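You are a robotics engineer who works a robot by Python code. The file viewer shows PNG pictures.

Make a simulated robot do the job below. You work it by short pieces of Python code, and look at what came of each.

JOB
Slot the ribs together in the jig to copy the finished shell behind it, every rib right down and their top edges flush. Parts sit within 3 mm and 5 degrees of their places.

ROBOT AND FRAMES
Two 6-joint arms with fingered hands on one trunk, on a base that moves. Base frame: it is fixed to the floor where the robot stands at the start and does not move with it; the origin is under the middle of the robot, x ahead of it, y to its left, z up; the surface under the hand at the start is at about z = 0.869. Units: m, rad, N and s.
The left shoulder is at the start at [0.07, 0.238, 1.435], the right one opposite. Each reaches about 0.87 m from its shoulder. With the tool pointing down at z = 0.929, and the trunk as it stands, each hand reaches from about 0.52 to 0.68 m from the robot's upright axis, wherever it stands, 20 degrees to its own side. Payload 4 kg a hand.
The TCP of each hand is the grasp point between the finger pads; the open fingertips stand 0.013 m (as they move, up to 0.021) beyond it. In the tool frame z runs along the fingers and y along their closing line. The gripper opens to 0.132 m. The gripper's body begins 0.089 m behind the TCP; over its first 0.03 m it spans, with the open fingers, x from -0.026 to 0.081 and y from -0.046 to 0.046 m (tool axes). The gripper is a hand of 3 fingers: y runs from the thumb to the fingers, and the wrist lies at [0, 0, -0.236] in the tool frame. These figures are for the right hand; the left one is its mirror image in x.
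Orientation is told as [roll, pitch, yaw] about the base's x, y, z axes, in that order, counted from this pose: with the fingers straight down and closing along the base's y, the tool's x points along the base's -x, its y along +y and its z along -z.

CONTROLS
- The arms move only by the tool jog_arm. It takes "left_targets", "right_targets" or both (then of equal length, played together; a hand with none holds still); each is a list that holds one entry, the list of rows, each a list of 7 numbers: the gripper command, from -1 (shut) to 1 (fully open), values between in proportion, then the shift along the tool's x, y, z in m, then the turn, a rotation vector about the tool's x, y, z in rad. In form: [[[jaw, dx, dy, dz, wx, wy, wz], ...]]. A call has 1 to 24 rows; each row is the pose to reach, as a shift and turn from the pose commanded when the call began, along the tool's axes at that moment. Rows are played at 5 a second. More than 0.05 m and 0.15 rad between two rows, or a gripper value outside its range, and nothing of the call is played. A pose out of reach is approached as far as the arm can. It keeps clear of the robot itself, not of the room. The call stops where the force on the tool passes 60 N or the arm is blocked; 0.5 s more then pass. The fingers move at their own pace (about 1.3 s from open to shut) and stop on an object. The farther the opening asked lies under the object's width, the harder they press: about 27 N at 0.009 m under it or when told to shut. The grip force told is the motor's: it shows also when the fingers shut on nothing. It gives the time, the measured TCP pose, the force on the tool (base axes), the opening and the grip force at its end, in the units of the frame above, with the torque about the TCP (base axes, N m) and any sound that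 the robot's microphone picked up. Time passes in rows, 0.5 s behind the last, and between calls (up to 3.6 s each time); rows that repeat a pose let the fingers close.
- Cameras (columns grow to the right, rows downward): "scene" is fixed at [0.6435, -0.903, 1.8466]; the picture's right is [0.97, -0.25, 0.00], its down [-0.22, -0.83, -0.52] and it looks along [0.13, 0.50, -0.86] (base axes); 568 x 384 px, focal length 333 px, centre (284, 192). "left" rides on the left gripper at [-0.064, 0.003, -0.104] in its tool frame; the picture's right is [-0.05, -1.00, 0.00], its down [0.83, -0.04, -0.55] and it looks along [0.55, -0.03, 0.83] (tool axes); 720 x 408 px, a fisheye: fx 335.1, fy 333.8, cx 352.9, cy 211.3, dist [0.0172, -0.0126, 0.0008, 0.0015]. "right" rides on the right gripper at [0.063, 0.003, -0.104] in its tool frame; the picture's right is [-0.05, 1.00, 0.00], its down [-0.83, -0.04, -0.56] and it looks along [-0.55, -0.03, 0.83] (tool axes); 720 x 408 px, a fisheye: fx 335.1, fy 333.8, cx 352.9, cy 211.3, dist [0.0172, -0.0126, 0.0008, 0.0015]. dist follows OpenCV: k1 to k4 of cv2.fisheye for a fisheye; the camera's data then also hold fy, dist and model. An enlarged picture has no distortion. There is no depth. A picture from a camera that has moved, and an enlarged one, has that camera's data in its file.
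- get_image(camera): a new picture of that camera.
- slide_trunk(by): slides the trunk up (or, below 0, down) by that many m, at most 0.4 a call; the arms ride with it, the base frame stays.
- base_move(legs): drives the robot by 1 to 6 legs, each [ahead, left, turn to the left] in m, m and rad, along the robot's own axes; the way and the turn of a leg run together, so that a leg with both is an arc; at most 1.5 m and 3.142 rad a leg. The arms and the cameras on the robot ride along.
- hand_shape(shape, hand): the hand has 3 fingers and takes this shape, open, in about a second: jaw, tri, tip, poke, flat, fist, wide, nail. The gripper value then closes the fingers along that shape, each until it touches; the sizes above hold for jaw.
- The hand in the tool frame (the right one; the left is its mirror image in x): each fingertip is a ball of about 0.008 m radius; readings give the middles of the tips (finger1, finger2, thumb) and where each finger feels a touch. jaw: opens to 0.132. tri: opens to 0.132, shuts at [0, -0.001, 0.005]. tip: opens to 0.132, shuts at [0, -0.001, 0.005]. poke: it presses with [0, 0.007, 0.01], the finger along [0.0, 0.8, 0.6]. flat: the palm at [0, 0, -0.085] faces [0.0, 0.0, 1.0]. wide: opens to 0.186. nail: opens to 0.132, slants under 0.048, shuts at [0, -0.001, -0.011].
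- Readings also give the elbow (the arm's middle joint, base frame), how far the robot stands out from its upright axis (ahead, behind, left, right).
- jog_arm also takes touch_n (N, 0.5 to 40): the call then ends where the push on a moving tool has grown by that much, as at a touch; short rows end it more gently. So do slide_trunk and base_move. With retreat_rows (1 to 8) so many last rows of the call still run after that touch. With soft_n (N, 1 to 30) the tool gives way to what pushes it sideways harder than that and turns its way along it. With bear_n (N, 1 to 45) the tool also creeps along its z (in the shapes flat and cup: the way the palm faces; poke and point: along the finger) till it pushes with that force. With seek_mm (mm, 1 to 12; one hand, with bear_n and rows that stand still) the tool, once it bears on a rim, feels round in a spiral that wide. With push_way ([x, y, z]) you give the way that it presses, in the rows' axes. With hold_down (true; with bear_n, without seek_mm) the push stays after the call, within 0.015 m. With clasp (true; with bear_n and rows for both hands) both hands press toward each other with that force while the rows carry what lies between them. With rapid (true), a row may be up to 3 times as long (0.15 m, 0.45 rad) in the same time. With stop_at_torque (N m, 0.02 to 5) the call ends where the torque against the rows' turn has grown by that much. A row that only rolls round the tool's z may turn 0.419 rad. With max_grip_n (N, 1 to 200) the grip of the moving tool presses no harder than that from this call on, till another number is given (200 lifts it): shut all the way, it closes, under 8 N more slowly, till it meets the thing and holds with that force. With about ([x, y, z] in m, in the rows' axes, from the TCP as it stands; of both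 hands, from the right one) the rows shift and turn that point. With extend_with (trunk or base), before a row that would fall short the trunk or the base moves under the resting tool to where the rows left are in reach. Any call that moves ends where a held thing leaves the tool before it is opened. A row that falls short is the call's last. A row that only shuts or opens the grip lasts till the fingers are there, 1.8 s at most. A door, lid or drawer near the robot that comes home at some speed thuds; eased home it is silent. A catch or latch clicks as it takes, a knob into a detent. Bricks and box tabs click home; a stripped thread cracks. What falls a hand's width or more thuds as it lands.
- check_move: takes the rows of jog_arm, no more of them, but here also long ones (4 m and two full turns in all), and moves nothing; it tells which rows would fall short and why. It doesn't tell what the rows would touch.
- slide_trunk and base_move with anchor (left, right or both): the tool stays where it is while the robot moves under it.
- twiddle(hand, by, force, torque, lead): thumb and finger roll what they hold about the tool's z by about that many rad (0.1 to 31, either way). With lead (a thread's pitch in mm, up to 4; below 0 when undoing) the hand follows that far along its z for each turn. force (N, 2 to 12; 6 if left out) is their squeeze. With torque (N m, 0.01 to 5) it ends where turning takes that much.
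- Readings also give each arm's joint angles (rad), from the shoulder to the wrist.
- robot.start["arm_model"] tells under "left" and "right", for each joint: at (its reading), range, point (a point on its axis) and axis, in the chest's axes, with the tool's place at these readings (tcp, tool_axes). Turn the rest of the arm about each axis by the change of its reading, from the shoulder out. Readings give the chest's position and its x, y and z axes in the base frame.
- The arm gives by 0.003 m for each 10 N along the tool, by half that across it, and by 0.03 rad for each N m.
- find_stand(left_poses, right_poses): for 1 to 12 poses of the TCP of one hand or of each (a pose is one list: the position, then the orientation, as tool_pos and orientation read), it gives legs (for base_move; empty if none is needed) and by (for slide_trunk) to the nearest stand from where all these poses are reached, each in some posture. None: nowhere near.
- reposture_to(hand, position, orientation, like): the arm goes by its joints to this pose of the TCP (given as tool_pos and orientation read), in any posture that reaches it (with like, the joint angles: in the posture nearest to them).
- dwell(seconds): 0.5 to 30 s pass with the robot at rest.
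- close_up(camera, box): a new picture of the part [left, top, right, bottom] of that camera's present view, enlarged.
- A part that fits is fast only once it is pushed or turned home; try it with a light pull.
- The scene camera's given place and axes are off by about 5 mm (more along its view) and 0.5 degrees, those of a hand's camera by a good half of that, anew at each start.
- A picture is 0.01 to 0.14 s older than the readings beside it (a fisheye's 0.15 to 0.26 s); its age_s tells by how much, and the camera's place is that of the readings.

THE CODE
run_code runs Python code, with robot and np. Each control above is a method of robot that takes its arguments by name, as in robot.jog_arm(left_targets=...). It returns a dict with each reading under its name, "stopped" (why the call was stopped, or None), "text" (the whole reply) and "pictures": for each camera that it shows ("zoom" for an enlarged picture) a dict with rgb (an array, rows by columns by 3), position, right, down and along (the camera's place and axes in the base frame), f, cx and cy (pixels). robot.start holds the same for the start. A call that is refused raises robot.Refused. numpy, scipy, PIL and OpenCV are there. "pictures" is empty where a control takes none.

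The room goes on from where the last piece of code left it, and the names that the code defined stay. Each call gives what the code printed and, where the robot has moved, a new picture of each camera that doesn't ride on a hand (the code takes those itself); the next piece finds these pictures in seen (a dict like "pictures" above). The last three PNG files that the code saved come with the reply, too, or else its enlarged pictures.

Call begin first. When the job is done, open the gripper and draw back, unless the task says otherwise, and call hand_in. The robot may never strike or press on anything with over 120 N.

Request:
begin()

```text
The code runs in /workdir/runs/start0.
clock: 0.0
left_tool_pos: [0.5465, 0.2216, 1.0244]
left_orientation: [0.0, 0.002, 0.0]
left_contact_force: [0.1, 0.2, 0.1]
left_ft_torque: [-0.01, 0.01, 0.0]
left_width: 0.1319
left_finger_force: 0.1
left_shape: jaw
left_fingertips: [[-0.0122, 0.0741, 0.0038], [0.0124, 0.0743, 0.0047], [0.0002, -0.0741, 0.0037]]
left_joint angles: [0.473, -0.044, 0.0, 1.517, -0.042, -1.988, 1.573]
left_elbow: [0.2433, 0.2226, 1.1629]
right_tool_pos: [0.5298, -0.1771, 1.0263]
right_orientation: [0.001, 0.0, 0.0]
right_contact_force: [0.3, 0.8, 0.8]
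right_ft_torque: [0.0, 0.02, -0.01]
right_width: 0.1321
right_finger_force: 0.0
right_shape: jaw
right_fingertips: [[0.012, 0.0742, 0.0048], [-0.0109, 0.0739, 0.0053], [0.0003, -0.0753, 0.0034]]
right_joint angles: [0.428, -0.175, 0.0, 1.571, -0.175, -1.997, -1.571]
right_elbow: [0.2285, -0.1842, 1.1601]
trunk travel left (down, up): [-0.881, 0.059]
robot x, y, heading: [-0.0018, -0.0013, 0.006]
stands out: [0.633, 0.235, 0.305, 0.301]
chest position: [0.0046, 0.0002, 1.4342]
chest axes: [[1.0, 0.0, -0.0028], [0.0, 1.0, -0.0002], [0.0028, 0.0002, 1.0]]
at 0 s; pictures: scene
```

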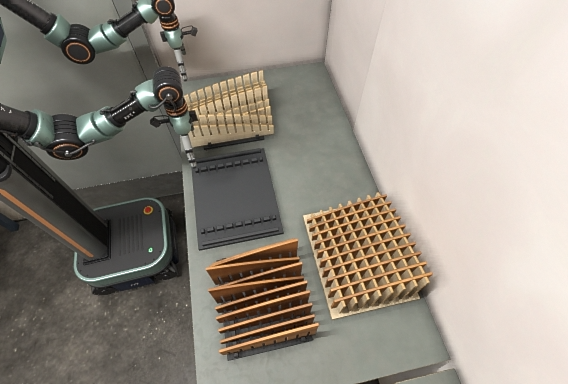

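```python
import numpy as np, cv2
from PIL import Image
print(robot.start.keys())
print(robot.start['arm_model'])
p=robot.start['pictures']['scene']
print({k:v for k,v in p.items() if k!='rgb'})
def save(p,name,sc=1):
    im=Image.fromarray(p['rgb'])
    if sc!=1: im=im.resize((int(im.width*sc),int(im.height*sc)),Image.LANCZOS)
    im.save(name)
for i,b in enumerate([[170,55,300,155],[185,225,335,370],[290,180,445,330]]):
    r=robot.close_up(camera='scene',box=b)
    z=r['pictures']['zoom']
    print({k:v for k,v in z.items() if k!='rgb'}, z['rgb'].shape)
    save(z,f'z{i}.png')
```

```text
dict_keys(['stopped', 'text', 'clock', 'left_tool_pos', 'left_orientation', 'left_contact_force', 'left_ft_torque', 'left_width', 'left_finger_force', 'left_shape', 'left_fingertips', 'left_joint angles', 'left_elbow', 'right_tool_pos', 'right_orientation', 'right_contact_force', 'right_ft_torque', 'right_width', 'right_finger_force', 'right_shape', 'right_fingertips', 'right_joint angles', 'right_elbow', 'trunk travel left (down, up)', 'robot x, y, heading', 'stands out', 'chest position', 'chest axes', 'pictures', 'arm_model'])
{'left': {'at': [0.47229, -0.04294, 0.0, 1.51669, -0.04206, -1.98723, 1.57254], 'range': [[-1.15192, 2.96706], [-0.40143, 2.56563], [0.0, 0.0], [0.03491, 2.51327], [-2.86234, 2.86234], [-2.00713, 2.00713], [-3.00197, 3.00197]], 'point': [[0.0659, 0.1676, 0.0007], [0.0659, 0.2374, 0.0007], [0.1099, 0.2333, -0.0848], [0.239, 0.2237, -0.2704], [0.3434, 0.2222, -0.2564], [0.5391, 0.2217, -0.1688], [0.5394, 0.2217, -0.2238]], 'axis': [[0.0, -1.0, -0.0002], [0.8892, -0.0001, 0.4575], [0.0, 0.0, 0.0], [-0.0196, -0.9991, 0.038], [-0.9127, 0.0024, -0.4087], [-0.0025, -1.0, -0.0003], [-0.0047, -0.0003, 1.0]], 'slides': [False, False, False, False, False, False, False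], 'tcp': [0.5402, 0.2218, -0.4051], 'tool_axes': [[-1.0, 0.0007, -0.0047], [0.0007, 1.0, 0.0003], [0.0047, 0.0003, -1.0]]}, 'right': {'at': [0.42691, -0.17401, 0.0, 1.57149, -0.17383, -1.99666, -1.57045], 'range': [[-1.15192, 2.96706], [-0.40143, 2.56563], [0.0, 0.0], [0.03491, 2.51327], [-2.86234, 2.86234], [-2.00713, 2.00713], [-3.00197, 3.00197]], 'point': [[0.0659, -0.1681, 0.0006], [0.0659, -0.2379, 0.0006], [0.1054, -0.2212, -0.0855], [0.2246, -0.1823, -0.2739], [0.3287, -0.1772, -0.2586], [0.5236, -0.1772, -0.1691], [0.5239, -0.1772, -0.2241]], 'axis': [[0.0, -1.0, -0.0002], [-0.9091, 0.0001, -0.4166], [0.0, 0.0, 0.0], [0.0721, -0.9849, -0.1576], [0.9088, -0.0002, 0.4172], [0.0, -1.0, -0.0005], [0.0046, 0.0005, -1.0]], 'slides': [False, False, False, False, False, False, False], 'tcp': [0.5247, -0.1771, -0.4054], 'tool_axes': [[-1.0, 0.0004, -0.0046], [0.0004, 1.0, 0.0005], [0.0046, 0.0005, -1.0]]}}
{'position': array([ 0.6435, -0.903 ,  1.8466]), 'right': array([ 0.9675, -0.2528,  0.    ]), 'down': array([-0.2164, -0.8282, -0.517 ]), 'along': array([ 0.1307,  0.5002, -0.856 ]), 'f': 332.7, 'cx': 284.0, 'cy': 192.0, 'age_s': 0.137}
{'position': array([ 0.6435, -0.903 ,  1.8466]), 'right': array([ 0.9675, -0.2528,  0.    ]), 'down': array([-0.2164, -0.8282, -0.517 ]), 'along': array([ 0.1307,  0.5002, -0.856 ]), 'f': 1277.6, 'cx': 472.2, 'cy': 526.1, 'age_s': 0.137} (384, 568, 3)
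{'position': array([ 0.6435, -0.903 ,  1.8466]), 'right': array([ 0.9675, -0.2528,  0.    ]), 'down': array([-0.2164, -0.8282, -0.517 ]), 'along': array([ 0.1307,  0.5002, -0.856 ]), 'f': 881.1, 'cx': 347.6, 'cy': -87.4, 'age_s': 0.137} (384, 568, 3)
{'position': array([ 0.6435, -0.903 ,  1.8466]), 'right': array([ 0.9675, -0.2528,  0.    ]), 'down': array([-0.2164, -0.8282, -0.517 ]), 'along': array([ 0.1307,  0.5002, -0.856 ]), 'f': 851.7, 'cx': 70.2, 'cy': 30.7, 'age_s': 0.137} (384, 568, 3)
at 0 s; pictures: z0.png, z1.png, z2.png
```

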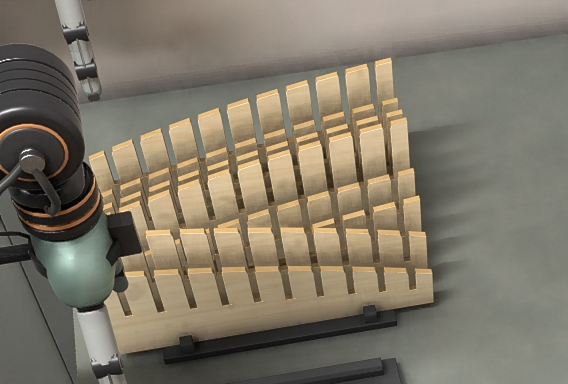

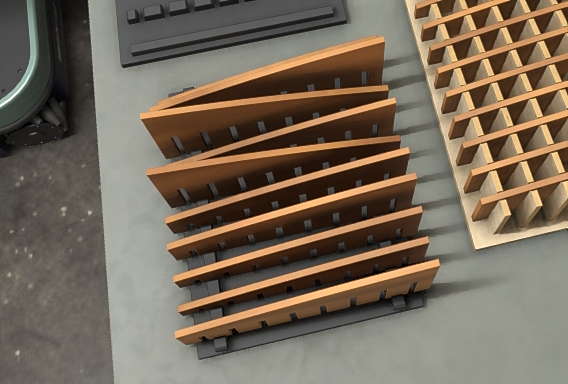

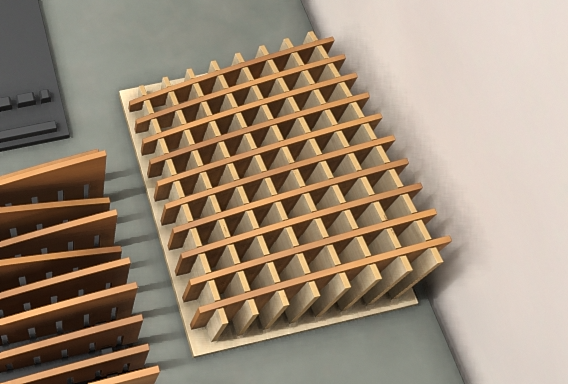

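```python
for c in ['left','right']:
    r=robot.get_image(camera=c)
    p=r['pictures'][c]
    print({k:v for k,v in p.items() if k!='rgb'})
    save(p,f'{c}.png',1.5)
r=robot.close_up(camera='scene',box=[180,135,300,255]); save(r['pictures']['zoom'],'z.png',1.5)
```

```text
{'position': array([0.6093, 0.2256, 1.1288]), 'right': array([ 0.0522, -0.9987,  0.001 ]), 'down': array([-0.831 , -0.0429,  0.5547]), 'along': array([-0.5539, -0.0298, -0.8321]), 'f': 335.1, 'cx': 352.9, 'cy': 211.3, 'fy': 333.8, 'dist': array([ 0.0172, -0.0126,  0.0008,  0.0015]), 'model': 'fisheye', 'age_s': 0.227}
{'position': array([ 0.4688, -0.1729,  1.1296]), 'right': array([ 5.230e-02,  9.986e-01, -7.000e-04]), 'down': array([ 0.831 , -0.0431,  0.5546]), 'along': array([ 0.5538, -0.0296, -0.8321]), 'f': 335.1, 'cx': 352.9, 'cy': 211.3, 'fy': 333.8, 'dist': array([ 0.0172, -0.0126,  0.0008,  0.0015]), 'model': 'fisheye', 'age_s': 0.225}
at 0 s; pictures: left.png, right.png, z.png
```

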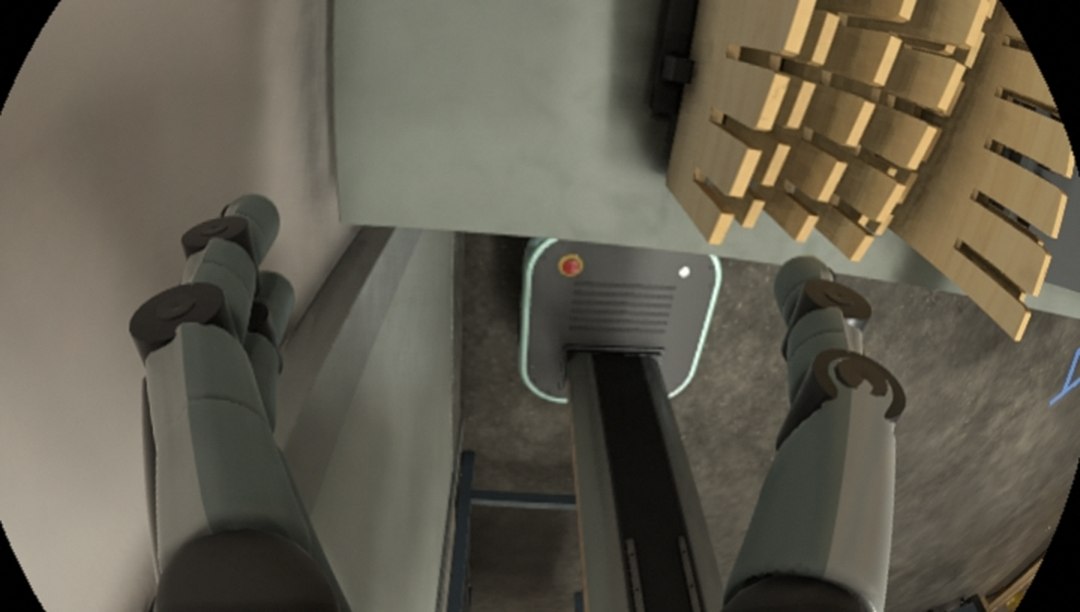

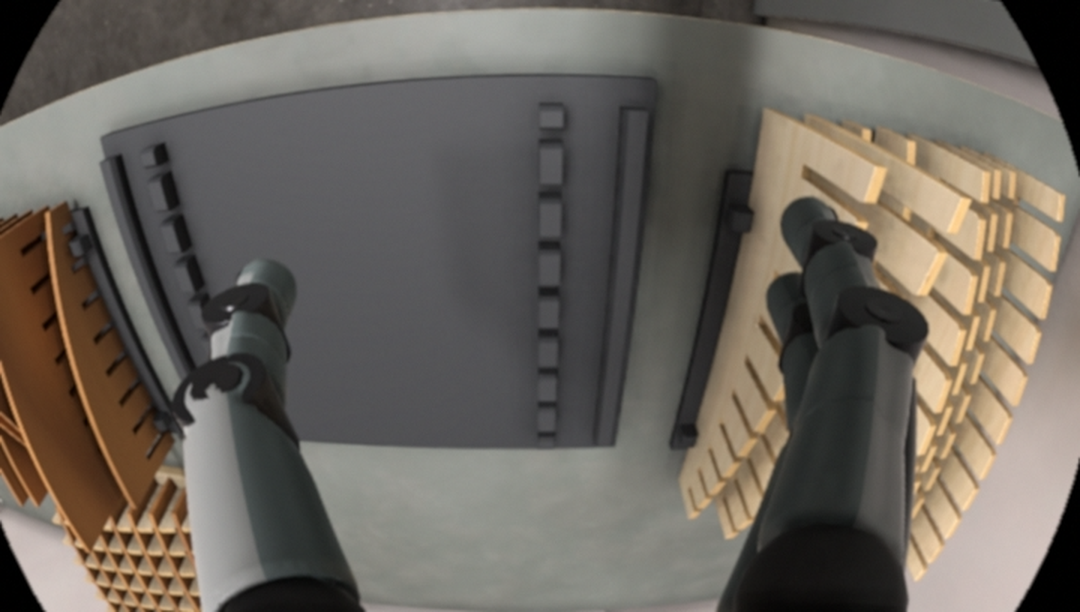

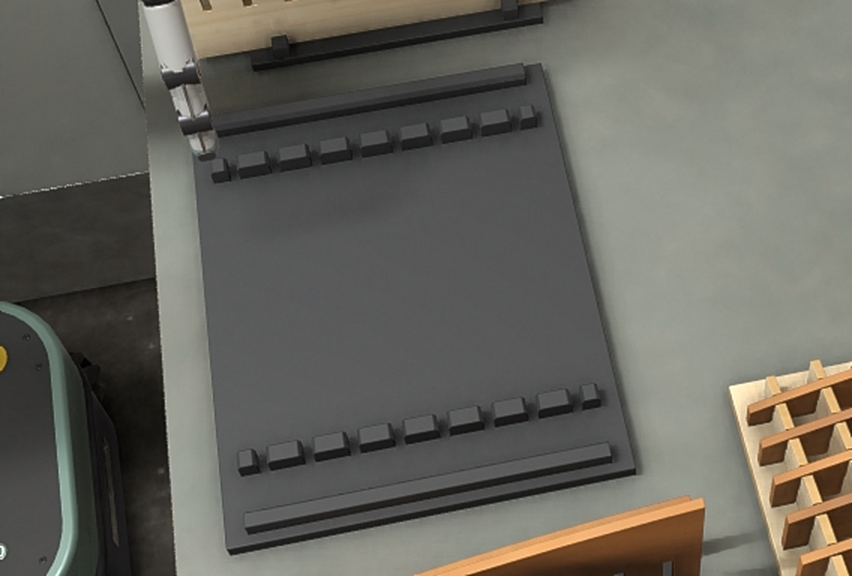

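```python
import pickle, time
from scipy.spatial.transform import Rotation as Rot
from PIL import ImageDraw
np.set_printoptions(precision=4,suppress=True,linewidth=160)
def camR(p):
    M=np.array([p['right'],p['down'],p['along']],float).T
    u,s,vt=np.linalg.svd(M); return u@vt
def ray(p,uv):
    uv=np.atleast_2d(np.array(uv,float))
    fy=p.get('fy',p['f'])
    x=(uv[:,0]-p['cx'])/p['f']; y=(uv[:,1]-p['cy'])/fy
    if p.get('model')=='fisheye':
        td=np.hypot(x,y); k=p['dist']; t=td.copy()
        for _ in range(10):
            t=td/(1+k[0]*t**2+k[1]*t**4+k[2]*t**6+k[3]*t**8)
        s=np.sin(t)/np.maximum(td,1e-9)
        d=np.stack([x*s,y*s,np.cos(t)],1)
    else:
        d=np.stack([x,y,np.ones_like(x)],1); d/=np.linalg.norm(d,axis=1)[:,None]
    return d@camR(p).T
def onz(p,uv,z):
    d=ray(p,uv); o=np.array(p['position']); t=(z-o[2])/d[:,2]
    return o+d*t[:,None]
def onplane(p,uv,n,c):
    d=ray(p,uv); o=np.array(p['position']); n=np.array(n,float); t=(c-o@n)/(d@n)
    return o+d*t[:,None]
def proj(p,P):
    P=np.atleast_2d(np.array(P,float)); q=(P-np.array(p['position']))@camR(p)
    fy=p.get('fy',p['f'])
    if p.get('model')=='fisheye':
        r=np.hypot(q[:,0],q[:,1]); t=np.arctan2(r,q[:,2]); k=p['dist']
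        td=t*(1+k[0]*t**2+k[1]*t**4+k[2]*t**6+k[3]*t**8); s=td/np.maximum(r,1e-12)
        return np.stack([p['cx']+p['f']*q[:,0]*s,p['cy']+fy*q[:,1]*s],1)
    return np.stack([p['cx']+p['f']*q[:,0]/q[:,2],p['cy']+fy*q[:,1]/q[:,2]],1)
pj=r['pictures']['zoom']
print(onz(pj,np.array([[228,553],[636,473],[541,66]])/1.5,0.869))
print(onz(pj,np.array([[248,456],[285,447],[330,438],[375,429],[420,421],[465,412],[509,404],[553,396],[589,390]])/1.5,0.89))
print(onz(pj,np.array([[220,162],[253,157],[294,150],[334,142],[374,135],[414,128],[455,122],[495,115],[526,110]])/1.5,0.89))
ps=robot.start['pictures']['scene']
print('model base',onz(ps,[[304,215],[332,319],[420,299]],0.869))
print('table',onz(ps,[[181,82],[324,60],[450,361],[198,383],[190,280]],0.869))
print('dark rack',onz(ps,[[228,360],[314,338]],0.869))
print('light rack',onz(ps,[[203,150],[264,140]],0.869))
```

```text
[[ 0.4833 -0.4691  0.869 ]
 [ 0.7528 -0.4814  0.869 ]
 [ 0.7681 -0.1308  0.869 ]]
[[ 0.5078 -0.4146  0.89  ]
 [ 0.5321 -0.4143  0.89  ]
 [ 0.5617 -0.4153  0.89  ]
 [ 0.5915 -0.4163  0.89  ]
 [ 0.6214 -0.4181  0.89  ]
 [ 0.6516 -0.4191  0.89  ]
 [ 0.6812 -0.4207  0.89  ]
 [ 0.7109 -0.4223  0.89  ]
 [ 0.7353 -0.424   0.89  ]]
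[[ 0.5187 -0.1748  0.89  ]
 [ 0.5426 -0.1764  0.89  ]
 [ 0.5726 -0.1778  0.89  ]
 [ 0.6021 -0.178   0.89  ]
 [ 0.6317 -0.1792  0.89  ]
 [ 0.6615 -0.1803  0.89  ]
 [ 0.6919 -0.1826  0.89  ]
 [ 0.722  -0.1838  0.89  ]
 [ 0.7453 -0.1851  0.89  ]]
model base [[ 0.8341 -0.4341  0.869 ]
 [ 0.8177 -0.766   0.869 ]
 [ 1.0802 -0.7782  0.869 ]]
table [[ 0.5047  0.3132  0.869 ]
 [ 1.1435  0.2962  0.869 ]
 [ 1.0835 -0.9438  0.869 ]
 [ 0.4369 -0.8266  0.869 ]
 [ 0.4466 -0.5558  0.869 ]]
dark rack [[ 0.5197 -0.794   0.869 ]
 [ 0.7545 -0.8001  0.869 ]]
light rack [[ 0.5476 -0.0792  0.869 ]
 [ 0.7776 -0.0898  0.869 ]]
at 0 s; pictures: none, as the robot has not moved
```

```python
from scipy.optimize import least_squares
AM=robot.start['arm_model']
R0=np.diag([-1.,1,-1])
def ori2R(o): return Rot.from_euler('xyz',o).as_matrix()@R0
def R2ori(R): return Rot.from_matrix(R@R0.T).as_euler('xyz')
def fk(h,q,full=False):
    m=AM[h]; R=np.eye(3); t=np.zeros(3); pts=[]
    for i in range(7):
        a=np.array(m['axis'][i]); p=np.array(m['point'][i])
        pts.append(R@p+t)
        if np.linalg.norm(a)<.5: continue
        Ri=Rot.from_rotvec(a/np.linalg.norm(a)*(q[i]-m['at'][i])).as_matrix()
        t=R@(p-Ri@p)+t; R=R@Ri
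    P=R@np.array(m['tcp'])+t; RR=R@np.array(m['tool_axes']).T
    return (P,RR,pts) if full else (P,RR)
IDX=[0,1,3,4,5,6]
def ik(h,P,R,q0=None):
    m=AM[h]; q0=np.array(m['at'] if q0 is None else q0,float)
    lo=np.array([m['range'][i][0] for i in IDX]); hi=np.array([m['range'][i][1] for i in IDX])
    def f(x):
        q=np.zeros(7); q[IDX]=x; p,r=fk(h,q)
        return np.r_[p-P,0.3*Rot.from_matrix(r@R.T).as_rotvec()]
    s=least_squares(f,np.clip(q0[IDX],lo+1e-4,hi-1e-4),bounds=(lo,hi),max_nfev=40)
    q=np.zeros(7); q[IDX]=s.x
    return q,np.linalg.norm(s.fun)
t0=time.time()
for y in [-0.24,-0.05]:
  print('y',y)
  for z in [0.95,1.0,1.05,1.1,1.15,1.2,1.25]:
    row=''
    for x in np.arange(0.35,0.76,0.04):
        q,e=ik('right',np.array([x,y,z-1.49]),R0)
        row+=f'{x:.2f}:{q[5]:5.2f} ' if e<1e-3 else f'{x:.2f}:  --  '
    print(z,row)
print(time.time()-t0)
```

```text
y -0.24
0.95 0.35:-1.72 0.39:-1.72 0.43:-1.71 0.47:-1.68 0.51:-1.64 0.55:-1.57 0.59:-1.46 0.63:  --  0.67:  --  0.71:  --  0.75:  --  
1.0 0.35:-1.88 0.39:-1.88 0.43:-1.87 0.47:-1.84 0.51:-1.79 0.55:-1.73 0.59:-1.64 0.63:-1.50 0.67:  --  0.71:  --  0.75:  --  
1.05 0.35:  --  0.39:  --  0.43:  --  0.47:-1.99 0.51:-1.94 0.55:-1.88 0.59:-1.79 0.63:-1.67 0.67:-1.40 0.71:  --  0.75:  --  
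1.1 0.35:  --  0.39:  --  0.43:  --  0.47:  --  0.51:  --  0.55:  --  0.59:-1.93 0.63:-1.82 0.67:-1.64 0.71:  --  0.75:  --  
1.15 0.35:  --  0.39:  --  0.43:  --  0.47:  --  0.51:  --  0.55:  --  0.59:  --  0.63:-1.94 0.67:-1.78 0.71:  --  0.75:  --  
1.2 0.35:  --  0.39:  --  0.43:  --  0.47:  --  0.51:  --  0.55:  --  0.59:  --  0.63:  --  0.67:-1.90 0.71:  --  0.75:  --  
1.25 0.35:  --  0.39:  --  0.43:  --  0.47:  --  0.51:  --  0.55:  --  0.59:  --  0.63:  --  0.67:-1.99 0.71:  --  0.75:  --  
y -0.05
0.95 0.35:  --  0.39:  --  0.43:  --  0.47:  --  0.51:-1.53 0.55:-1.46 0.59:-1.28 0.63:  --  0.67:  --  0.71:  --  0.75:  --  
1.0 0.35:  --  0.39:  --  0.43:  --  0.47:  --  0.51:  --  0.55:-1.62 0.59:-1.52 0.63:  --  0.67:  --  0.71:  --  0.75:  --  
1.05 0.35:  --  0.39:  --  0.43:  --  0.47:  --  0.51:  --  0.55:  --  0.59:-1.68 0.63:-1.51 0.67:  --  0.71:  --  0.75:  --  
1.1 0.35:  --  0.39:  --  0.43:  --  0.47:  --  0.51:  --  0.55:  --  0.59:-1.82 0.63:-1.68 0.67:  --  0.71:  --  0.75:  --  
1.15 0.35:  --  0.39:  --  0.43:  --  0.47:  --  0.51:  --  0.55:  --  0.59:  --  0.63:-1.82 0.67:  --  0.71:  --  0.75:  --  
1.2 0.35:  --  0.39:  --  0.43:  --  0.47:  --  0.51:  --  0.55:  --  0.59:  --  0.63:-1.93 0.67:-1.69 0.71:  --  0.75:  --  
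1.25 0.35:  --  0.39:  --  0.43:  --  0.47:  --  0.51:  --  0.55:  --  0.59:  --  0.63:  --  0.67:-1.80 0.71:  --  0.75:  --  
7.752048492431641
at 0 s; pictures: none, as the robot has not moved
```

```python
def mosaic(cam,box,S=6):
    # pinhole (scene) only
    l,t,rr,b=box; base=robot.start['pictures']['scene']
    W=int((rr-l)*S);H=int((b-t)*S)
    out=np.zeros((H,W,3),np.float32); wt=np.zeros((H,W),np.float32)
    P=dict(position=base['position'],right=base['right'],down=base['down'],along=base['along'],f=base['f']*S,cx=(base['cx']-l)*S,cy=(base['cy']-t)*S)
    bw,bh=568/S,384/S
    nx=int(np.ceil((rr-l-4)/(bw-4))); ny=int(np.ceil((b-t-4)/(bh-4)))
    for x0 in np.linspace(l,max(l,rr-bw),nx):
        for y0 in np.linspace(t,max(t,b-bh),ny):
            z=robot.close_up(camera=cam,box=[float(x0),float(y0),float(x0+bw),float(y0+bh)])['pictures']['zoom']
            s=P['f']/z['f']
            M=np.array([[s,0,P['cx']-s*z['cx']],[0,s,P['cy']-s*z['cy']]])
            im=cv2.warpAffine(z['rgb'].astype(np.float32),M,(W,H))
            hh,ww=z['rgb'].shape[:2]
            w=np.outer(np.minimum(np.minimum(np.arange(hh),np.arange(hh)[::-1]),12),np.minimum(np.minimum(np.arange(ww),np.arange(ww)[::-1]),12)).astype(np.float32)+1e-3
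            w=cv2.warpAffine(w,M,(W,H))
            out+=im*w[...,None]; wt+=w
    P['rgb']=np.clip(out/np.maximum(wt,1e-6)[...,None],0,255).astype(np.uint8)
    return P
Mmodel=mosaic('scene',[295,185,440,325]); save(Mmodel,'model.png')
Mdark=mosaic('scene',[198,232,326,366]); save(Mdark,'dark.png')
Mlight=mosaic('scene',[175,62,285,155]); save(Mlight,'light.png',1.5)
Mjig=mosaic('scene',[185,142,292,255])
```

```text
at 0 s; pictures: model.png, dark.png, light.png
```

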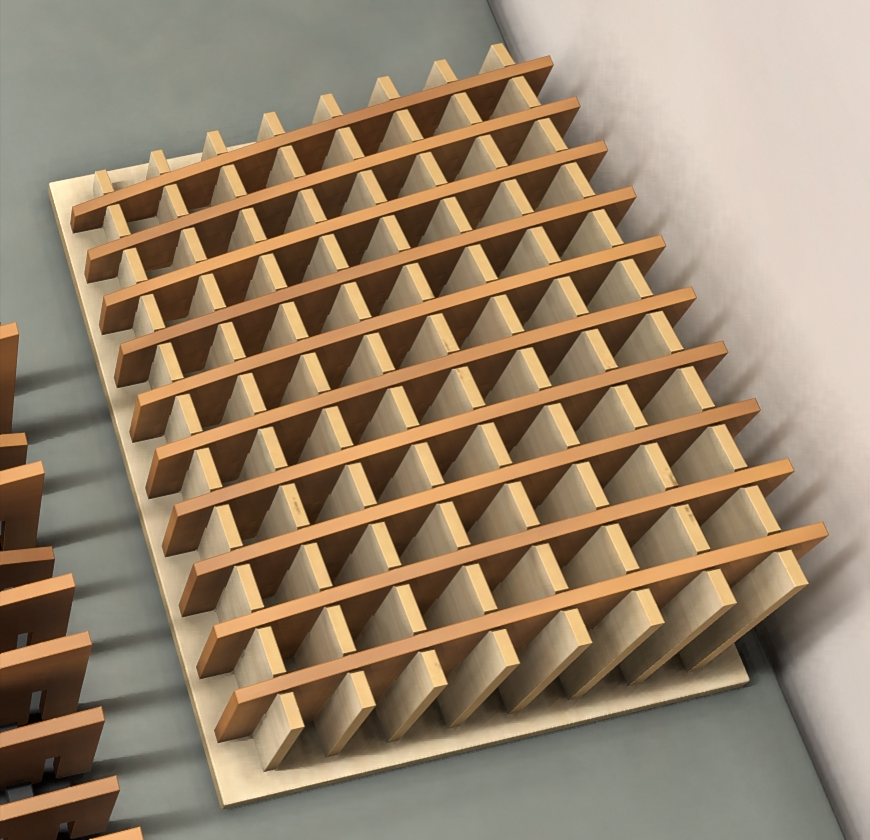

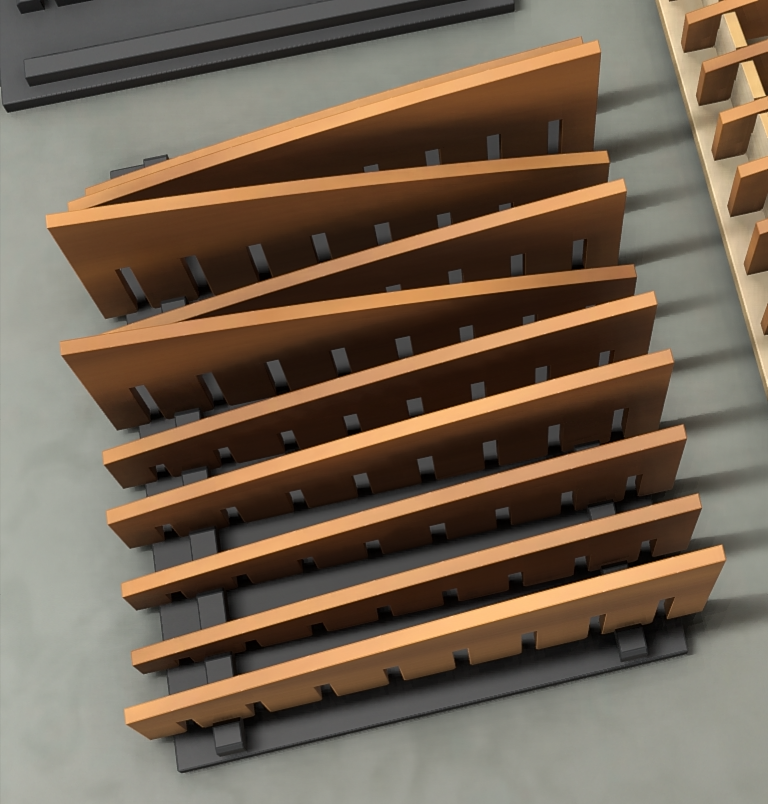

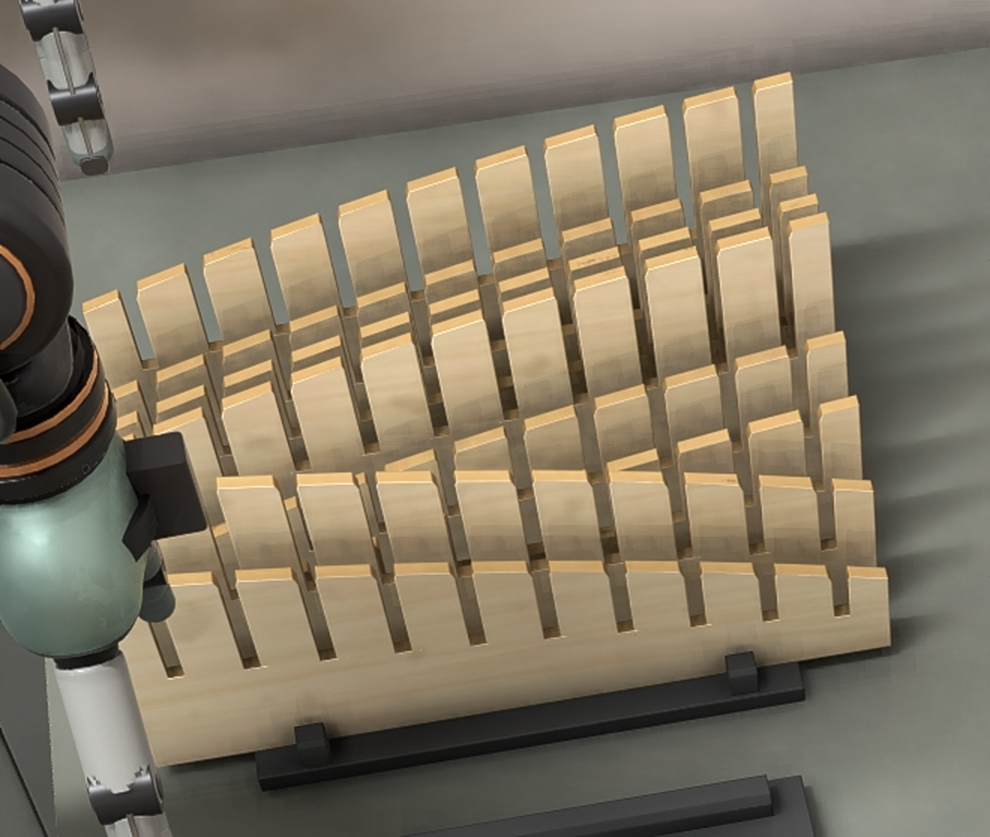

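```python
def crop(p,box,name,sc=3,grid=20):
    l,t,r_,b=box
    im=Image.fromarray(p['rgb']).crop(box).resize((int((r_-l)*sc),int((b-t)*sc)),Image.BICUBIC)
    d=ImageDraw.Draw(im)
    if grid:
        for x in range((l//grid+1)*grid,r_,grid):
            d.line([((x-l+.5)*sc,0),((x-l+.5)*sc,8)],fill=(255,0,0)); d.text(((x-l)*sc+2,8),str(x),fill=(255,0,0))
        for y in range((t//grid+1)*grid,b,grid):
            d.line([(0,(y-t+.5)*sc),(8,(y-t+.5)*sc)],fill=(255,0,0)); d.text((10,(y-t)*sc-4),str(y),fill=(255,0,0))
    im.save(name)
print(onz(Mmodel,[[49,184],[222,803],[749,680]],0.875))
# model frame
c=onz(Mmodel,[[49,184],[222,803],[749,680]],0.875)
ex=c[2]-c[1]; ey=c[0]-c[1]; print(np.linalg.norm(ex),np.linalg.norm(ey),np.degrees(np.arctan2(ex[1],ex[0])),np.degrees(np.arctan2(-ey[0],ey[1])))
bot=[[74,233],[87,283],[102,334],[117,387],[132,442],[148,498],[165,556],[181,616],[198,678],[217,742]]
topL=[[75,215],[91,258],[107,304],[123,353],[141,403],[158,457],[177,513],[197,573],[218,636],[240,702]]
topR=[[553,64],[579,105],[607,149],[635,195],[665,245],[696,297],[727,351],[760,409],[794,470],[828,535]]
B=onz(Mmodel,bot,0.875); print(B)
th=np.radians(-2.6); ux=np.array([np.cos(th),np.sin(th),0]); uy=np.array([-np.sin(th),np.cos(th),0])
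print(B@ux,B@uy)
for i in range(10):
    a=onplane(Mmodel,topL[i],uy,B[i]@uy)[0]; b=onplane(Mmodel,topR[i],uy,B[i]@uy)[0]
    print(i,a@ux,a[2]-0.875,b@ux,b[2]-0.875)
```

```text
[[ 0.8296 -0.4386  0.875 ]
 [ 0.8168 -0.7665  0.875 ]
 [ 1.0779 -0.7771  0.875 ]]
0.26132327732803073 0.32810515393171785 -2.3438985027163737 -2.2508532541247726
[[ 0.8343 -0.4703  0.875 ]
 [ 0.8326 -0.5001  0.875 ]
 [ 0.8317 -0.5299  0.875 ]
 [ 0.8306 -0.5598  0.875 ]
 [ 0.8291 -0.59    0.875 ]
 [ 0.828  -0.6198  0.875 ]
 [ 0.8271 -0.6499  0.875 ]
 [ 0.8255 -0.6798  0.875 ]
 [ 0.8241 -0.7099  0.875 ]
 [ 0.8233 -0.7401  0.875 ]]
[0.8548 0.8544 0.8549 0.8551 0.855  0.8553 0.8558 0.8555 0.8554 0.856 ] [-0.432  -0.4618 -0.4916 -0.5216 -0.5517 -0.5816 -0.6117 -0.6417 -0.6717 -0.702 ]
0 0.8539863798581102 0.022203248365696204 1.1016968268134109 0.09153137369594277
1 0.8544288699907129 0.03121241674396802 1.101310311420998 0.10081239855265112
2 0.8546162917224754 0.038867791936073925 1.1018350001813437 0.10851274503181696
3 0.8544338020947062 0.04596592556035406 1.1013567837014229 0.11704886591070385
4 0.8546984881498852 0.05478565378076772 1.1017961460683388 0.12359300639054915
5 0.8543903343110552 0.0609530147924473 1.1022950785617096 0.1297986050326494
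6 0.8545390145670594 0.06795871650691987 1.1014716409099121 0.13755521354885203
7 0.855068967125676 0.07231144744436835 1.1017724091727137 0.1429672988467079
8 0.8557090978938341 0.07614039208107282 1.1017773120467693 0.14841107254993524
9 0.8563637675219697 0.07992907073013789 1.1012877846015965 0.15313456447950413
at 0 s; pictures: none, as the robot has not moved
```

```python
print(onz(Mdark,[[179,772],[691,653]],0.869))
for zb in [0.875,0.877]:
    B=onz(Mdark,[[152,740],[149,674],[143,610],[131,548],[124,488],[117,430],[106,318],[703,611]],zb); print(B)
crop(Mdark,(30,160,330,460),'a.png'); crop(Mdark,(80,440,380,790),'b.png'); crop(Mdark,(500,20,768,680),'c.png',2)
```

```text
[[ 0.519  -0.7954  0.869 ]
 [ 0.7502 -0.8063  0.869 ]]
[[ 0.5105 -0.7807  0.875 ]
 [ 0.5134 -0.7541  0.875 ]
 [ 0.5151 -0.7271  0.875 ]
 [ 0.514  -0.6995  0.875 ]
 [ 0.5149 -0.6725  0.875 ]
 [ 0.5158 -0.6456  0.875 ]
 [ 0.5187 -0.5916  0.875 ]
 [ 0.76   -0.7916  0.875 ]]
[[ 0.5107 -0.7809  0.877 ]
 [ 0.5137 -0.7544  0.877 ]
 [ 0.5153 -0.7275  0.877 ]
 [ 0.5142 -0.6999  0.877 ]
 [ 0.5152 -0.673   0.877 ]
 [ 0.5161 -0.6461  0.877 ]
 [ 0.519  -0.5923  0.877 ]
 [ 0.7598 -0.7918  0.877 ]]
at 0 s; pictures: a.png, b.png, c.png
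```

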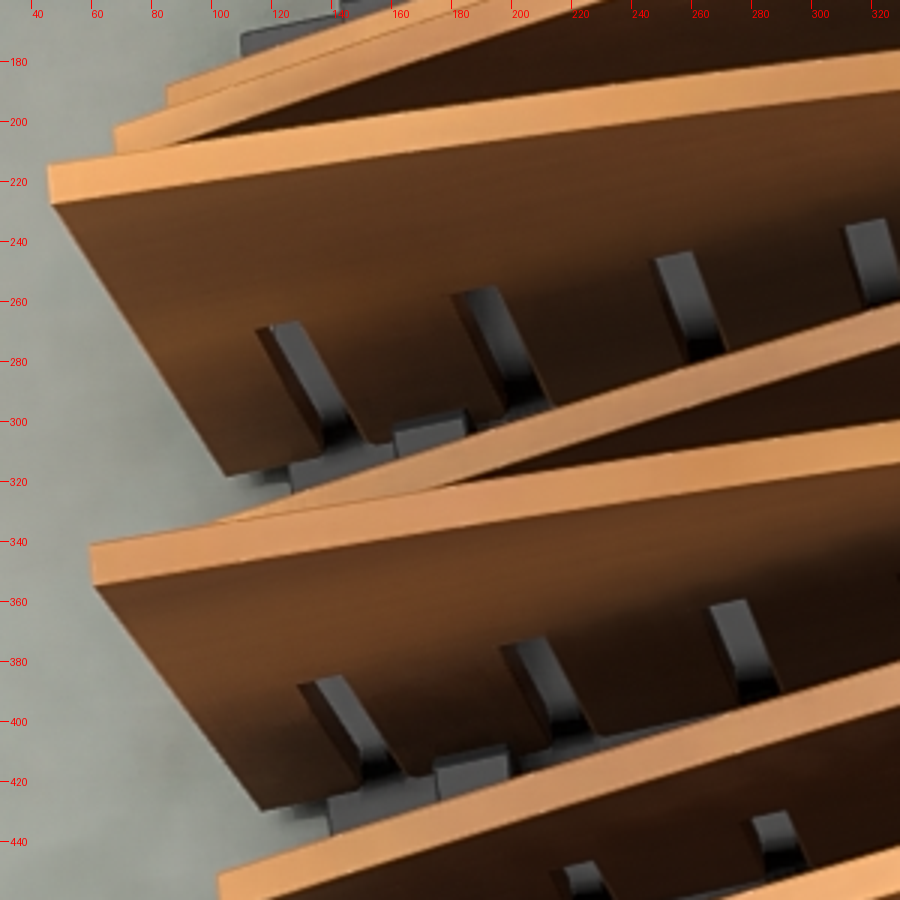

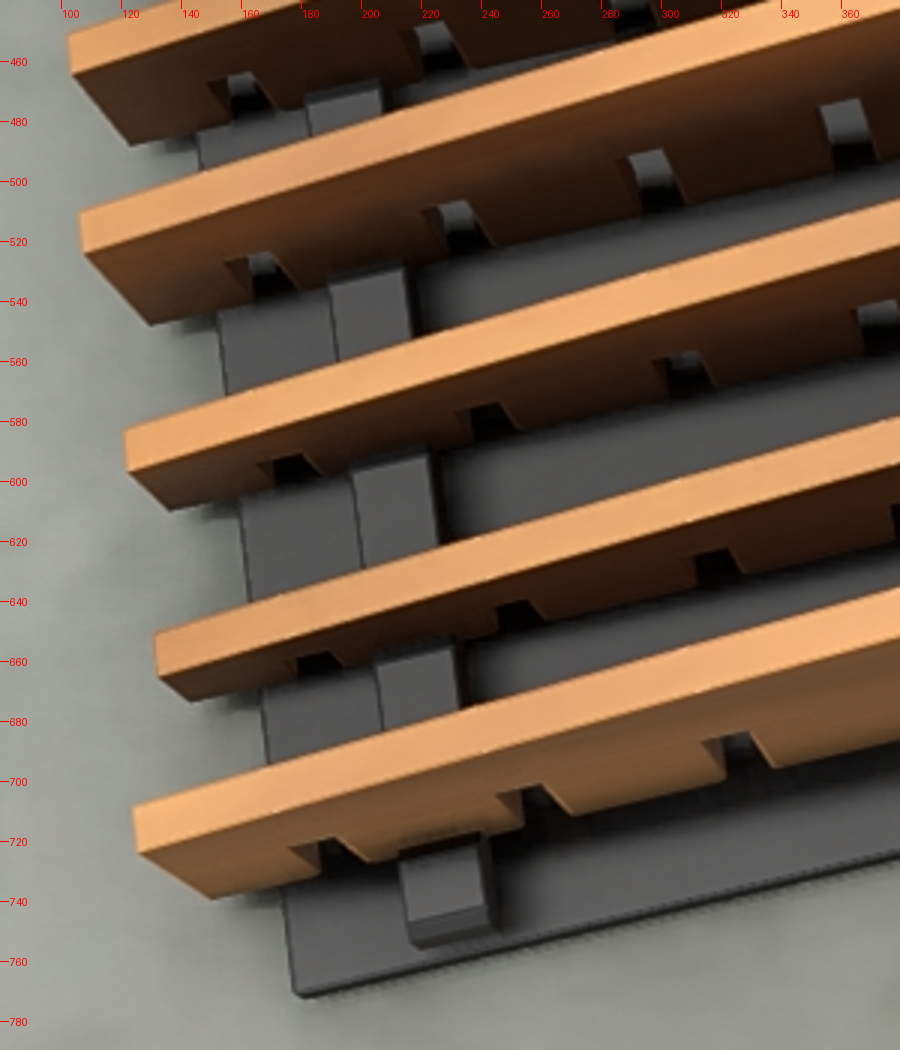

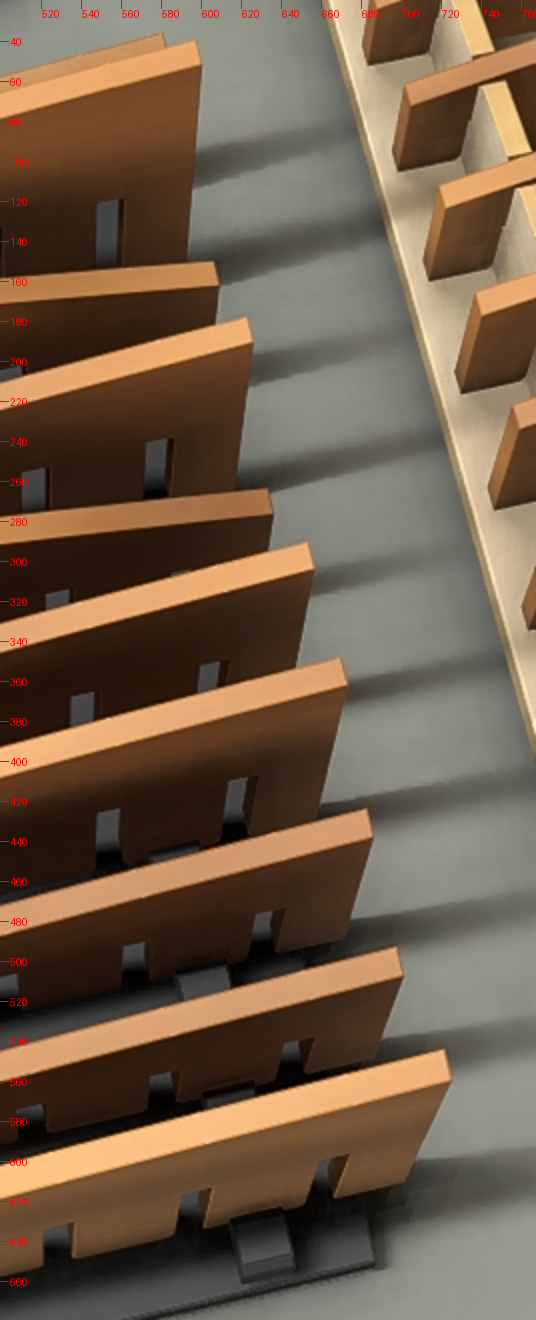

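```python
th=np.radians(-2.45); ux=np.array([np.cos(th),np.sin(th),0]); uy=np.array([-np.sin(th),np.cos(th),0])
B=onz(Mdark,[[150,739],[143,673],[136,610],[129,548],[123,488],[116.5,430],[105,318],[702,611]],0.875); print(B@uy,B@ux)
y0=(B@uy)[0]
TL=[[125.5,724],[132.5,665],[122,597],[107.5,524],[104,464.5],[61,354.5],None,[47,227.5],[68,212],[86,199]]
TR=[[725,559.5],[701,507],[685.5,437.5],[673,362],[656,303.5],[636,277],[625.5,191],[609,162.5],[600,52],[582.5,47]]
for i in range(10):
    yy=y0+0.027*i
    b=onplane(Mdark,TR[i],uy,yy)[0]
    a=onplane(Mdark,TL[i],uy,yy)[0] if TL[i] else b*np.nan
    print('D',i,np.array([yy,a@ux,a[2]-0.875,b@ux,b[2]-0.875]))
# light
S=1.5
B=onz(Mlight,np.array([[160,766],[890,645]])/S,0.875); print(B,B@ux,B@uy)
y0=(B@uy).mean()
TRl=[[887,579],[873,491],[858,405],[844,341],[828,221],[816,203],[806,175],[793,81]]
for pitch in [0.027]:
  for i in range(8):
    b=onplane(Mlight,np.array(TRl[i])/S,uy,y0+pitch*i)[0]
    print('L',i,np.array([y0+pitch*i,b@ux,b[2]-0.875]))
# model light ribs' -y ends
botm=[[277,769],[337,755],[399,740],[458,726],[519,712],[579,697],[639,683],[700,668]]
topm=[[303,727],[375,705],[447,684],[519,662],[591,642],[663,621],[735,602],[807,583]]
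B=onz(Mmodel,botm,0.875); print(B@ux,B@uy)
for i in range(8):
    a=onplane(Mmodel,topm[i],ux,(B@ux)[0]+0.03*i)[0]; print(i,a@uy,a[2]-0.875)
```

```text
[-0.7576 -0.7305 -0.7038 -0.6767 -0.6498 -0.6229 -0.5688 -0.7583] [0.5426 0.5427 0.5426 0.5425 0.5428 0.5427 0.543  0.7927]
D 0 [-0.7576  0.5425  0.0637  0.7915  0.1312]
D 1 [-0.7306  0.5426  0.0284  0.7918  0.0958]
D 2 [-0.7036  0.5424  0.0361  0.7915  0.1041]
D 3 [-0.6766  0.5427  0.0573  0.7917  0.1236]
D 4 [-0.6496  0.5428  0.05    0.7916  0.1176]
D 5 [-0.6226  0.5428  0.1349  0.7922  0.0672]
D 6 [-0.5956     nan     nan  0.7918  0.1091]
D 7 [-0.5686  0.5427  0.1385  0.7923  0.0722]
D 8 [-0.5416  0.543   0.0794  0.7918  0.142 ]
D 9 [-0.5146  0.543   0.0197  0.7918  0.0853]
[[ 0.5133 -0.0611  0.875 ]
 [ 0.8203 -0.0739  0.875 ]] [0.5154 0.8227] [-0.0391 -0.0388]
L 0 [-0.039   0.8225  0.041 ]
L 1 [-0.012   0.8226  0.0646]
L 2 [0.015  0.8224 0.0866]
L 3 [0.042  0.8221 0.0964]
L 4 [0.069  0.8223 0.1356]
L 5 [0.096  0.8218 0.1219]
L 6 [0.123  0.8221 0.1137]
L 7 [0.15   0.823  0.1398]
[0.8781 0.9074 0.938  0.9672 0.9976 1.0279 1.0583 1.0895] [-0.7218 -0.7217 -0.7214 -0.7212 -0.7212 -0.7207 -0.7206 -0.7202]
0 -0.720059381673341 0.07989821094742233
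1 -0.7201358389279136 0.0931118250652363
2 -0.7201848185757072 0.10372055544949088
3 -0.7197012410462651 0.11341562224147628
4 -0.7196879566174957 0.121256904935514
5 -0.7192489607766832 0.1288457498244
6 -0.7193625903479534 0.1351388441761432
7 -0.7194164906904607 0.14108306096579515
at 0 s; pictures: none, as the robot has not moved
```

```python
ST={'r':robot.start}
GR={'left':1.0,'right':1.0}
def upd(r):
    if 'right_tool_pos' in r: ST['r']=r
    return r
def pose(h,r=None):
    r=r or ST['r']; return np.array(r[h+'_tool_pos'],float),ori2R(r[h+'_orientation'])
def Rz(a): return Rot.from_euler('z',a).as_matrix()
def Rx(a): return Rot.from_euler('x',a).as_matrix()
def Ry(a): return Rot.from_euler('y',a).as_matrix()
def w2g(w): return float(np.clip(2*w/0.132-1,-1,1))
def show(h,r=None):
    r=r or ST['r']
    print(h,'pos',np.array(r[h+'_tool_pos']),'ori',np.array(r[h+'_orientation']),'F',np.array(r[h+'_contact_force']),'T',np.array(r[h+'_ft_torque']),'w',r[h+'_width'],'gf',r[h+'_finger_force'],'stop',r.get('stopped'),'t',r.get('clock'))
def jog(h,rows,**kw):
    rows=[[float(x) for x in r_] for r_ in rows]
    r=robot.jog_arm(**{h+'_targets':[rows]},**kw); GR[h]=rows[-1][0]; return upd(r)
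def rel(h,dP=(0,0,0),dW=(0,0,0),g=None,step=0.03,astep=0.12,hold=0,**kw):
    # shift and rotation vector given in base axes
    P,R=pose(h); d=R.T@np.array(dP,float); w=R.T@np.array(dW,float)
    g=GR[h] if g is None else g
    n=max(1,int(np.ceil(max(np.linalg.norm(d)/step,np.linalg.norm(w)/astep)-1e-9)))
    if n+hold>24:
        k=int(np.ceil(n/(24-hold)))
        for i in range(k):
            r=rel(h,np.array(dP,float)/k,np.array(dW,float)/k,g,step,astep,hold if i==k-1 else 0,**kw)
            if r['stopped']: break
        return r
    rows=[[g,*(d*(i+1)/n),*(w*(i+1)/n)] for i in range(n)]
    rows+= [rows[-1]]*hold
    return jog(h,rows,**kw)
def goto(h,P1=None,R1=None,**kw):
    P,R=pose(h); P1=P if P1 is None else np.array(P1,float); R1=R if R1 is None else R1
    return rel(h,P1-P,Rot.from_matrix(R1@R.T).as_rotvec(),**kw)
def pic(c):
    r=robot.get_image(camera=c); upd(r); p=r['pictures'][c]; return p
def zoom(c,box):
    r=robot.close_up(camera=c,box=[float(b) for b in box]); return r['pictures']['zoom']
r=upd(robot.slide_trunk(by=0.055)); print(r['text'])
r=rel('right',g=w2g(0.012),hold=6); print(r['text'])
p=pic('right'); save(p,'a.png',1.5)
```

```text
clock: 1.3
left_tool_pos: [0.5465, 0.2221, 1.081]
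left_orientation: [0.0, 0.003, 0.0]
left_contact_force: [0.3, -0.8, -0.7]
left_ft_torque: [0.02, -0.01, 0.02]
left_width: 0.1319
left_finger_force: 0.0
left_shape: jaw
left_fingertips: [[-0.0122, 0.0741, 0.0038], [0.0124, 0.0743, 0.0047], [0.0002, -0.0741, 0.0037]]
left_joint angles: [0.473, -0.042, 0.0, 1.517, -0.04, -1.991, 1.573]
left_elbow: [0.2468, 0.2252, 1.2191]
right_tool_pos: [0.5311, -0.1774, 1.0801]
right_orientation: [0.001, 0.0, 0.0]
right_contact_force: [0.0, 1.0, 0.3]
right_ft_torque: [0.02, 0.03, 0.01]
right_width: 0.1321
right_finger_force: 0.1
right_shape: jaw
right_fingertips: [[0.012, 0.0742, 0.0048], [-0.0109, 0.0739, 0.0053], [0.0003, -0.0753, 0.0034]]
right_joint angles: [0.428, -0.173, 0.0, 1.573, -0.173, -2.0, -1.571]
right_elbow: [0.2288, -0.1806, 1.2138]
trunk travel left (down, up): [-0.936, 0.004]
robot x, y, heading: [-0.0018, -0.0013, 0.006]
stands out: [0.634, 0.235, 0.306, 0.301]
chest position: [0.0044, -0.0001, 1.488]
chest axes: [[1.0, 0.0, -0.0029], [0.0, 1.0, -0.0001], [0.0029, 0.0001, 1.0]]
clock: 5.6
left_tool_pos: [0.5455, 0.2229, 1.0825]
left_orientation: [0.0, 0.002, 0.0]
left_contact_force: [-0.4, 0.5, 0.3]
left_mean force: [0.04, 0.02, -0.06]
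left_ft_torque: [0.02, 0.0, 0.0]
left_width: 0.1319
left_finger_force: 0.0
left_shape: jaw
left_fingertips: [[-0.0122, 0.0741, 0.0038], [0.0124, 0.0743, 0.0047], [0.0002, -0.0741, 0.0037]]
left_joint angles: [0.473, -0.042, 0.0, 1.518, -0.042, -1.991, 1.573]
left_elbow: [0.2468, 0.2252, 1.2191]
right_tool_pos: [0.53, -0.1775, 1.082]
right_orientation: [0.001, 0.0, 0.0]
right_contact_force: [-0.1, 0.7, -0.7]
right_mean force: [-0.02, 0.15, -0.04]
right_ft_torque: [0.0, -0.04, 0.04]
right_width: 0.0113
right_finger_force: 0.1
right_shape: jaw
right_fingertips: [[0.012, 0.0123, 0.0049], [-0.0123, 0.0128, 0.0053], [0.0002, -0.0155, 0.0037]]
right_joint angles: [0.426, -0.175, 0.0, 1.58, -0.175, -2.005, -1.573]
right_elbow: [0.2288, -0.1806, 1.2138]
right joints allow a turn about the tool's z of: [4.538, -1.396]
trunk travel left (down, up): [-0.936, 0.004]
robot x, y, heading: [-0.0018, -0.0013, 0.006]
stands out: [0.634, 0.235, 0.306, 0.301]
chest position: [0.0043, -0.0001, 1.4881]
chest axes: [[1.0, 0.0, -0.0029], [0.0, 1.0, -0.0002], [0.0029, 0.0002, 1.0]]
at 6 s; pictures: scene, a.png
```

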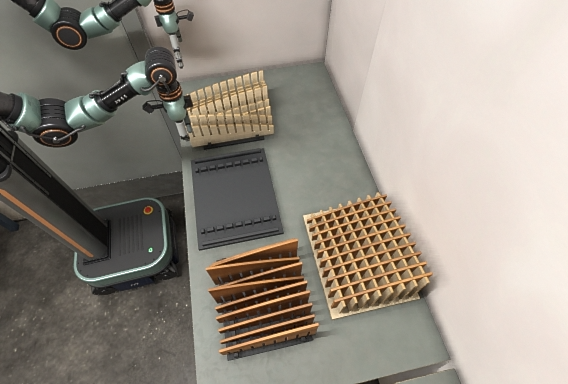

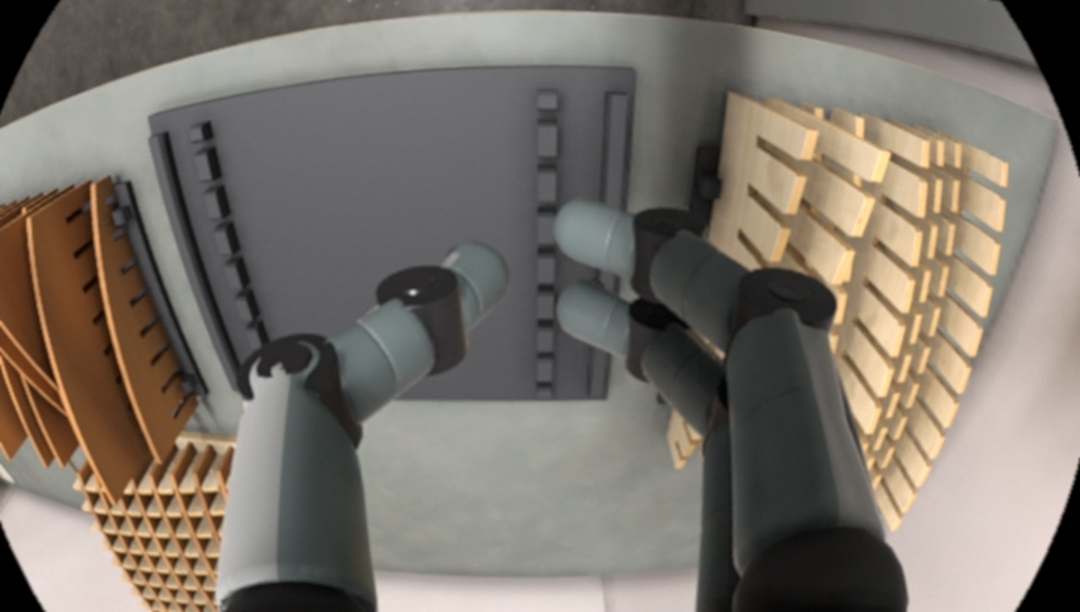

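```python
def rectify(p,O,U,V,ur,vr,res=0.00025):
    us=np.arange(ur[0],ur[1],res*np.sign(ur[1]-ur[0])); vs=np.arange(vr[0],vr[1],res*np.sign(vr[1]-vr[0]))
    uu,vv=np.meshgrid(us,vs)
    P=np.array(O)+uu.reshape(-1,1)*np.array(U)+vv.reshape(-1,1)*np.array(V)
    q=proj(p,P).astype(np.float32)
    return cv2.remap(p['rgb'],q[:,0].reshape(uu.shape),q[:,1].reshape(uu.shape),cv2.INTER_CUBIC),us,vs
def gridded(im,us,vs,stepu=0.01,col=(255,0,0),lines=True):
    im=Image.fromarray(im).convert('RGBA'); ov=Image.new('RGBA',im.size,(0,0,0,0)); d=ImageDraw.Draw(ov)
    for u in np.arange(np.ceil(us.min()/stepu),us.max()/stepu)*stepu:
        i=(u-us[0])/(us[1]-us[0]); d.line([(i,0),(i,im.height if lines else 6)],fill=col+(70 if lines else 255,)); d.text((i+2,0),f'{u*1000:.0f}',fill=col+(255,))
    for v in np.arange(np.ceil(vs.min()/stepu),vs.max()/stepu)*stepu:
        j=(v-vs[0])/(vs[1]-vs[0]); d.line([(0,j),(im.width if lines else 6,j)],fill=col+(70 if lines else 255,)); d.text((0,j+1),f'{v*1000:.0f}',fill=col+(255,))
    return np.array(Image.alpha_composite(im,ov).convert('RGB'))
def fingerprof(h):
    p=pic(h); P,R=pose(h); s=1 if h=='right' else -1
    a,us,vs=rectify(p,P+R[:,0]*0.012*s,R[:,1],R[:,2],(-0.07,0.07),(-0.05,0.025),0.00025)
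    b,_,_=rectify(p,P,R[:,1],R[:,2],(-0.07,0.07),(-0.05,0.025),0.00025)
    a[:,us<0]=b[:,us<0]
    return gridded(a,us,vs)
ims=[fingerprof('right')]
for sh in ['tip','nail','tri']:
    r=upd(robot.hand_shape(shape=sh,hand='right'))
    r=rel('right',g=w2g(0.012),hold=7); print(sh,r['right_width'],r['right_fingertips'])
    ims.append(fingerprof('right'))
Image.fromarray(np.vstack([np.hstack(ims[:2]),np.hstack(ims[2:])])).save('a.png')
```

```text
tip 0.011 [[0.0125, 0.0143, 0.0056], [-0.0119, 0.0145, 0.0048], [0.0002, -0.0146, 0.0037]]
nail 0.0121 [[0.0116, 0.0146, -0.0111], [-0.012, 0.0137, -0.0101], [-0.0001, -0.0149, -0.0123]]
tri 0.0133 [[0.0127, 0.0132, 0.0047], [-0.0129, 0.0139, 0.005], [0.0007, -0.0149, 0.004]]
at 20 s; pictures: scene, a.png
```

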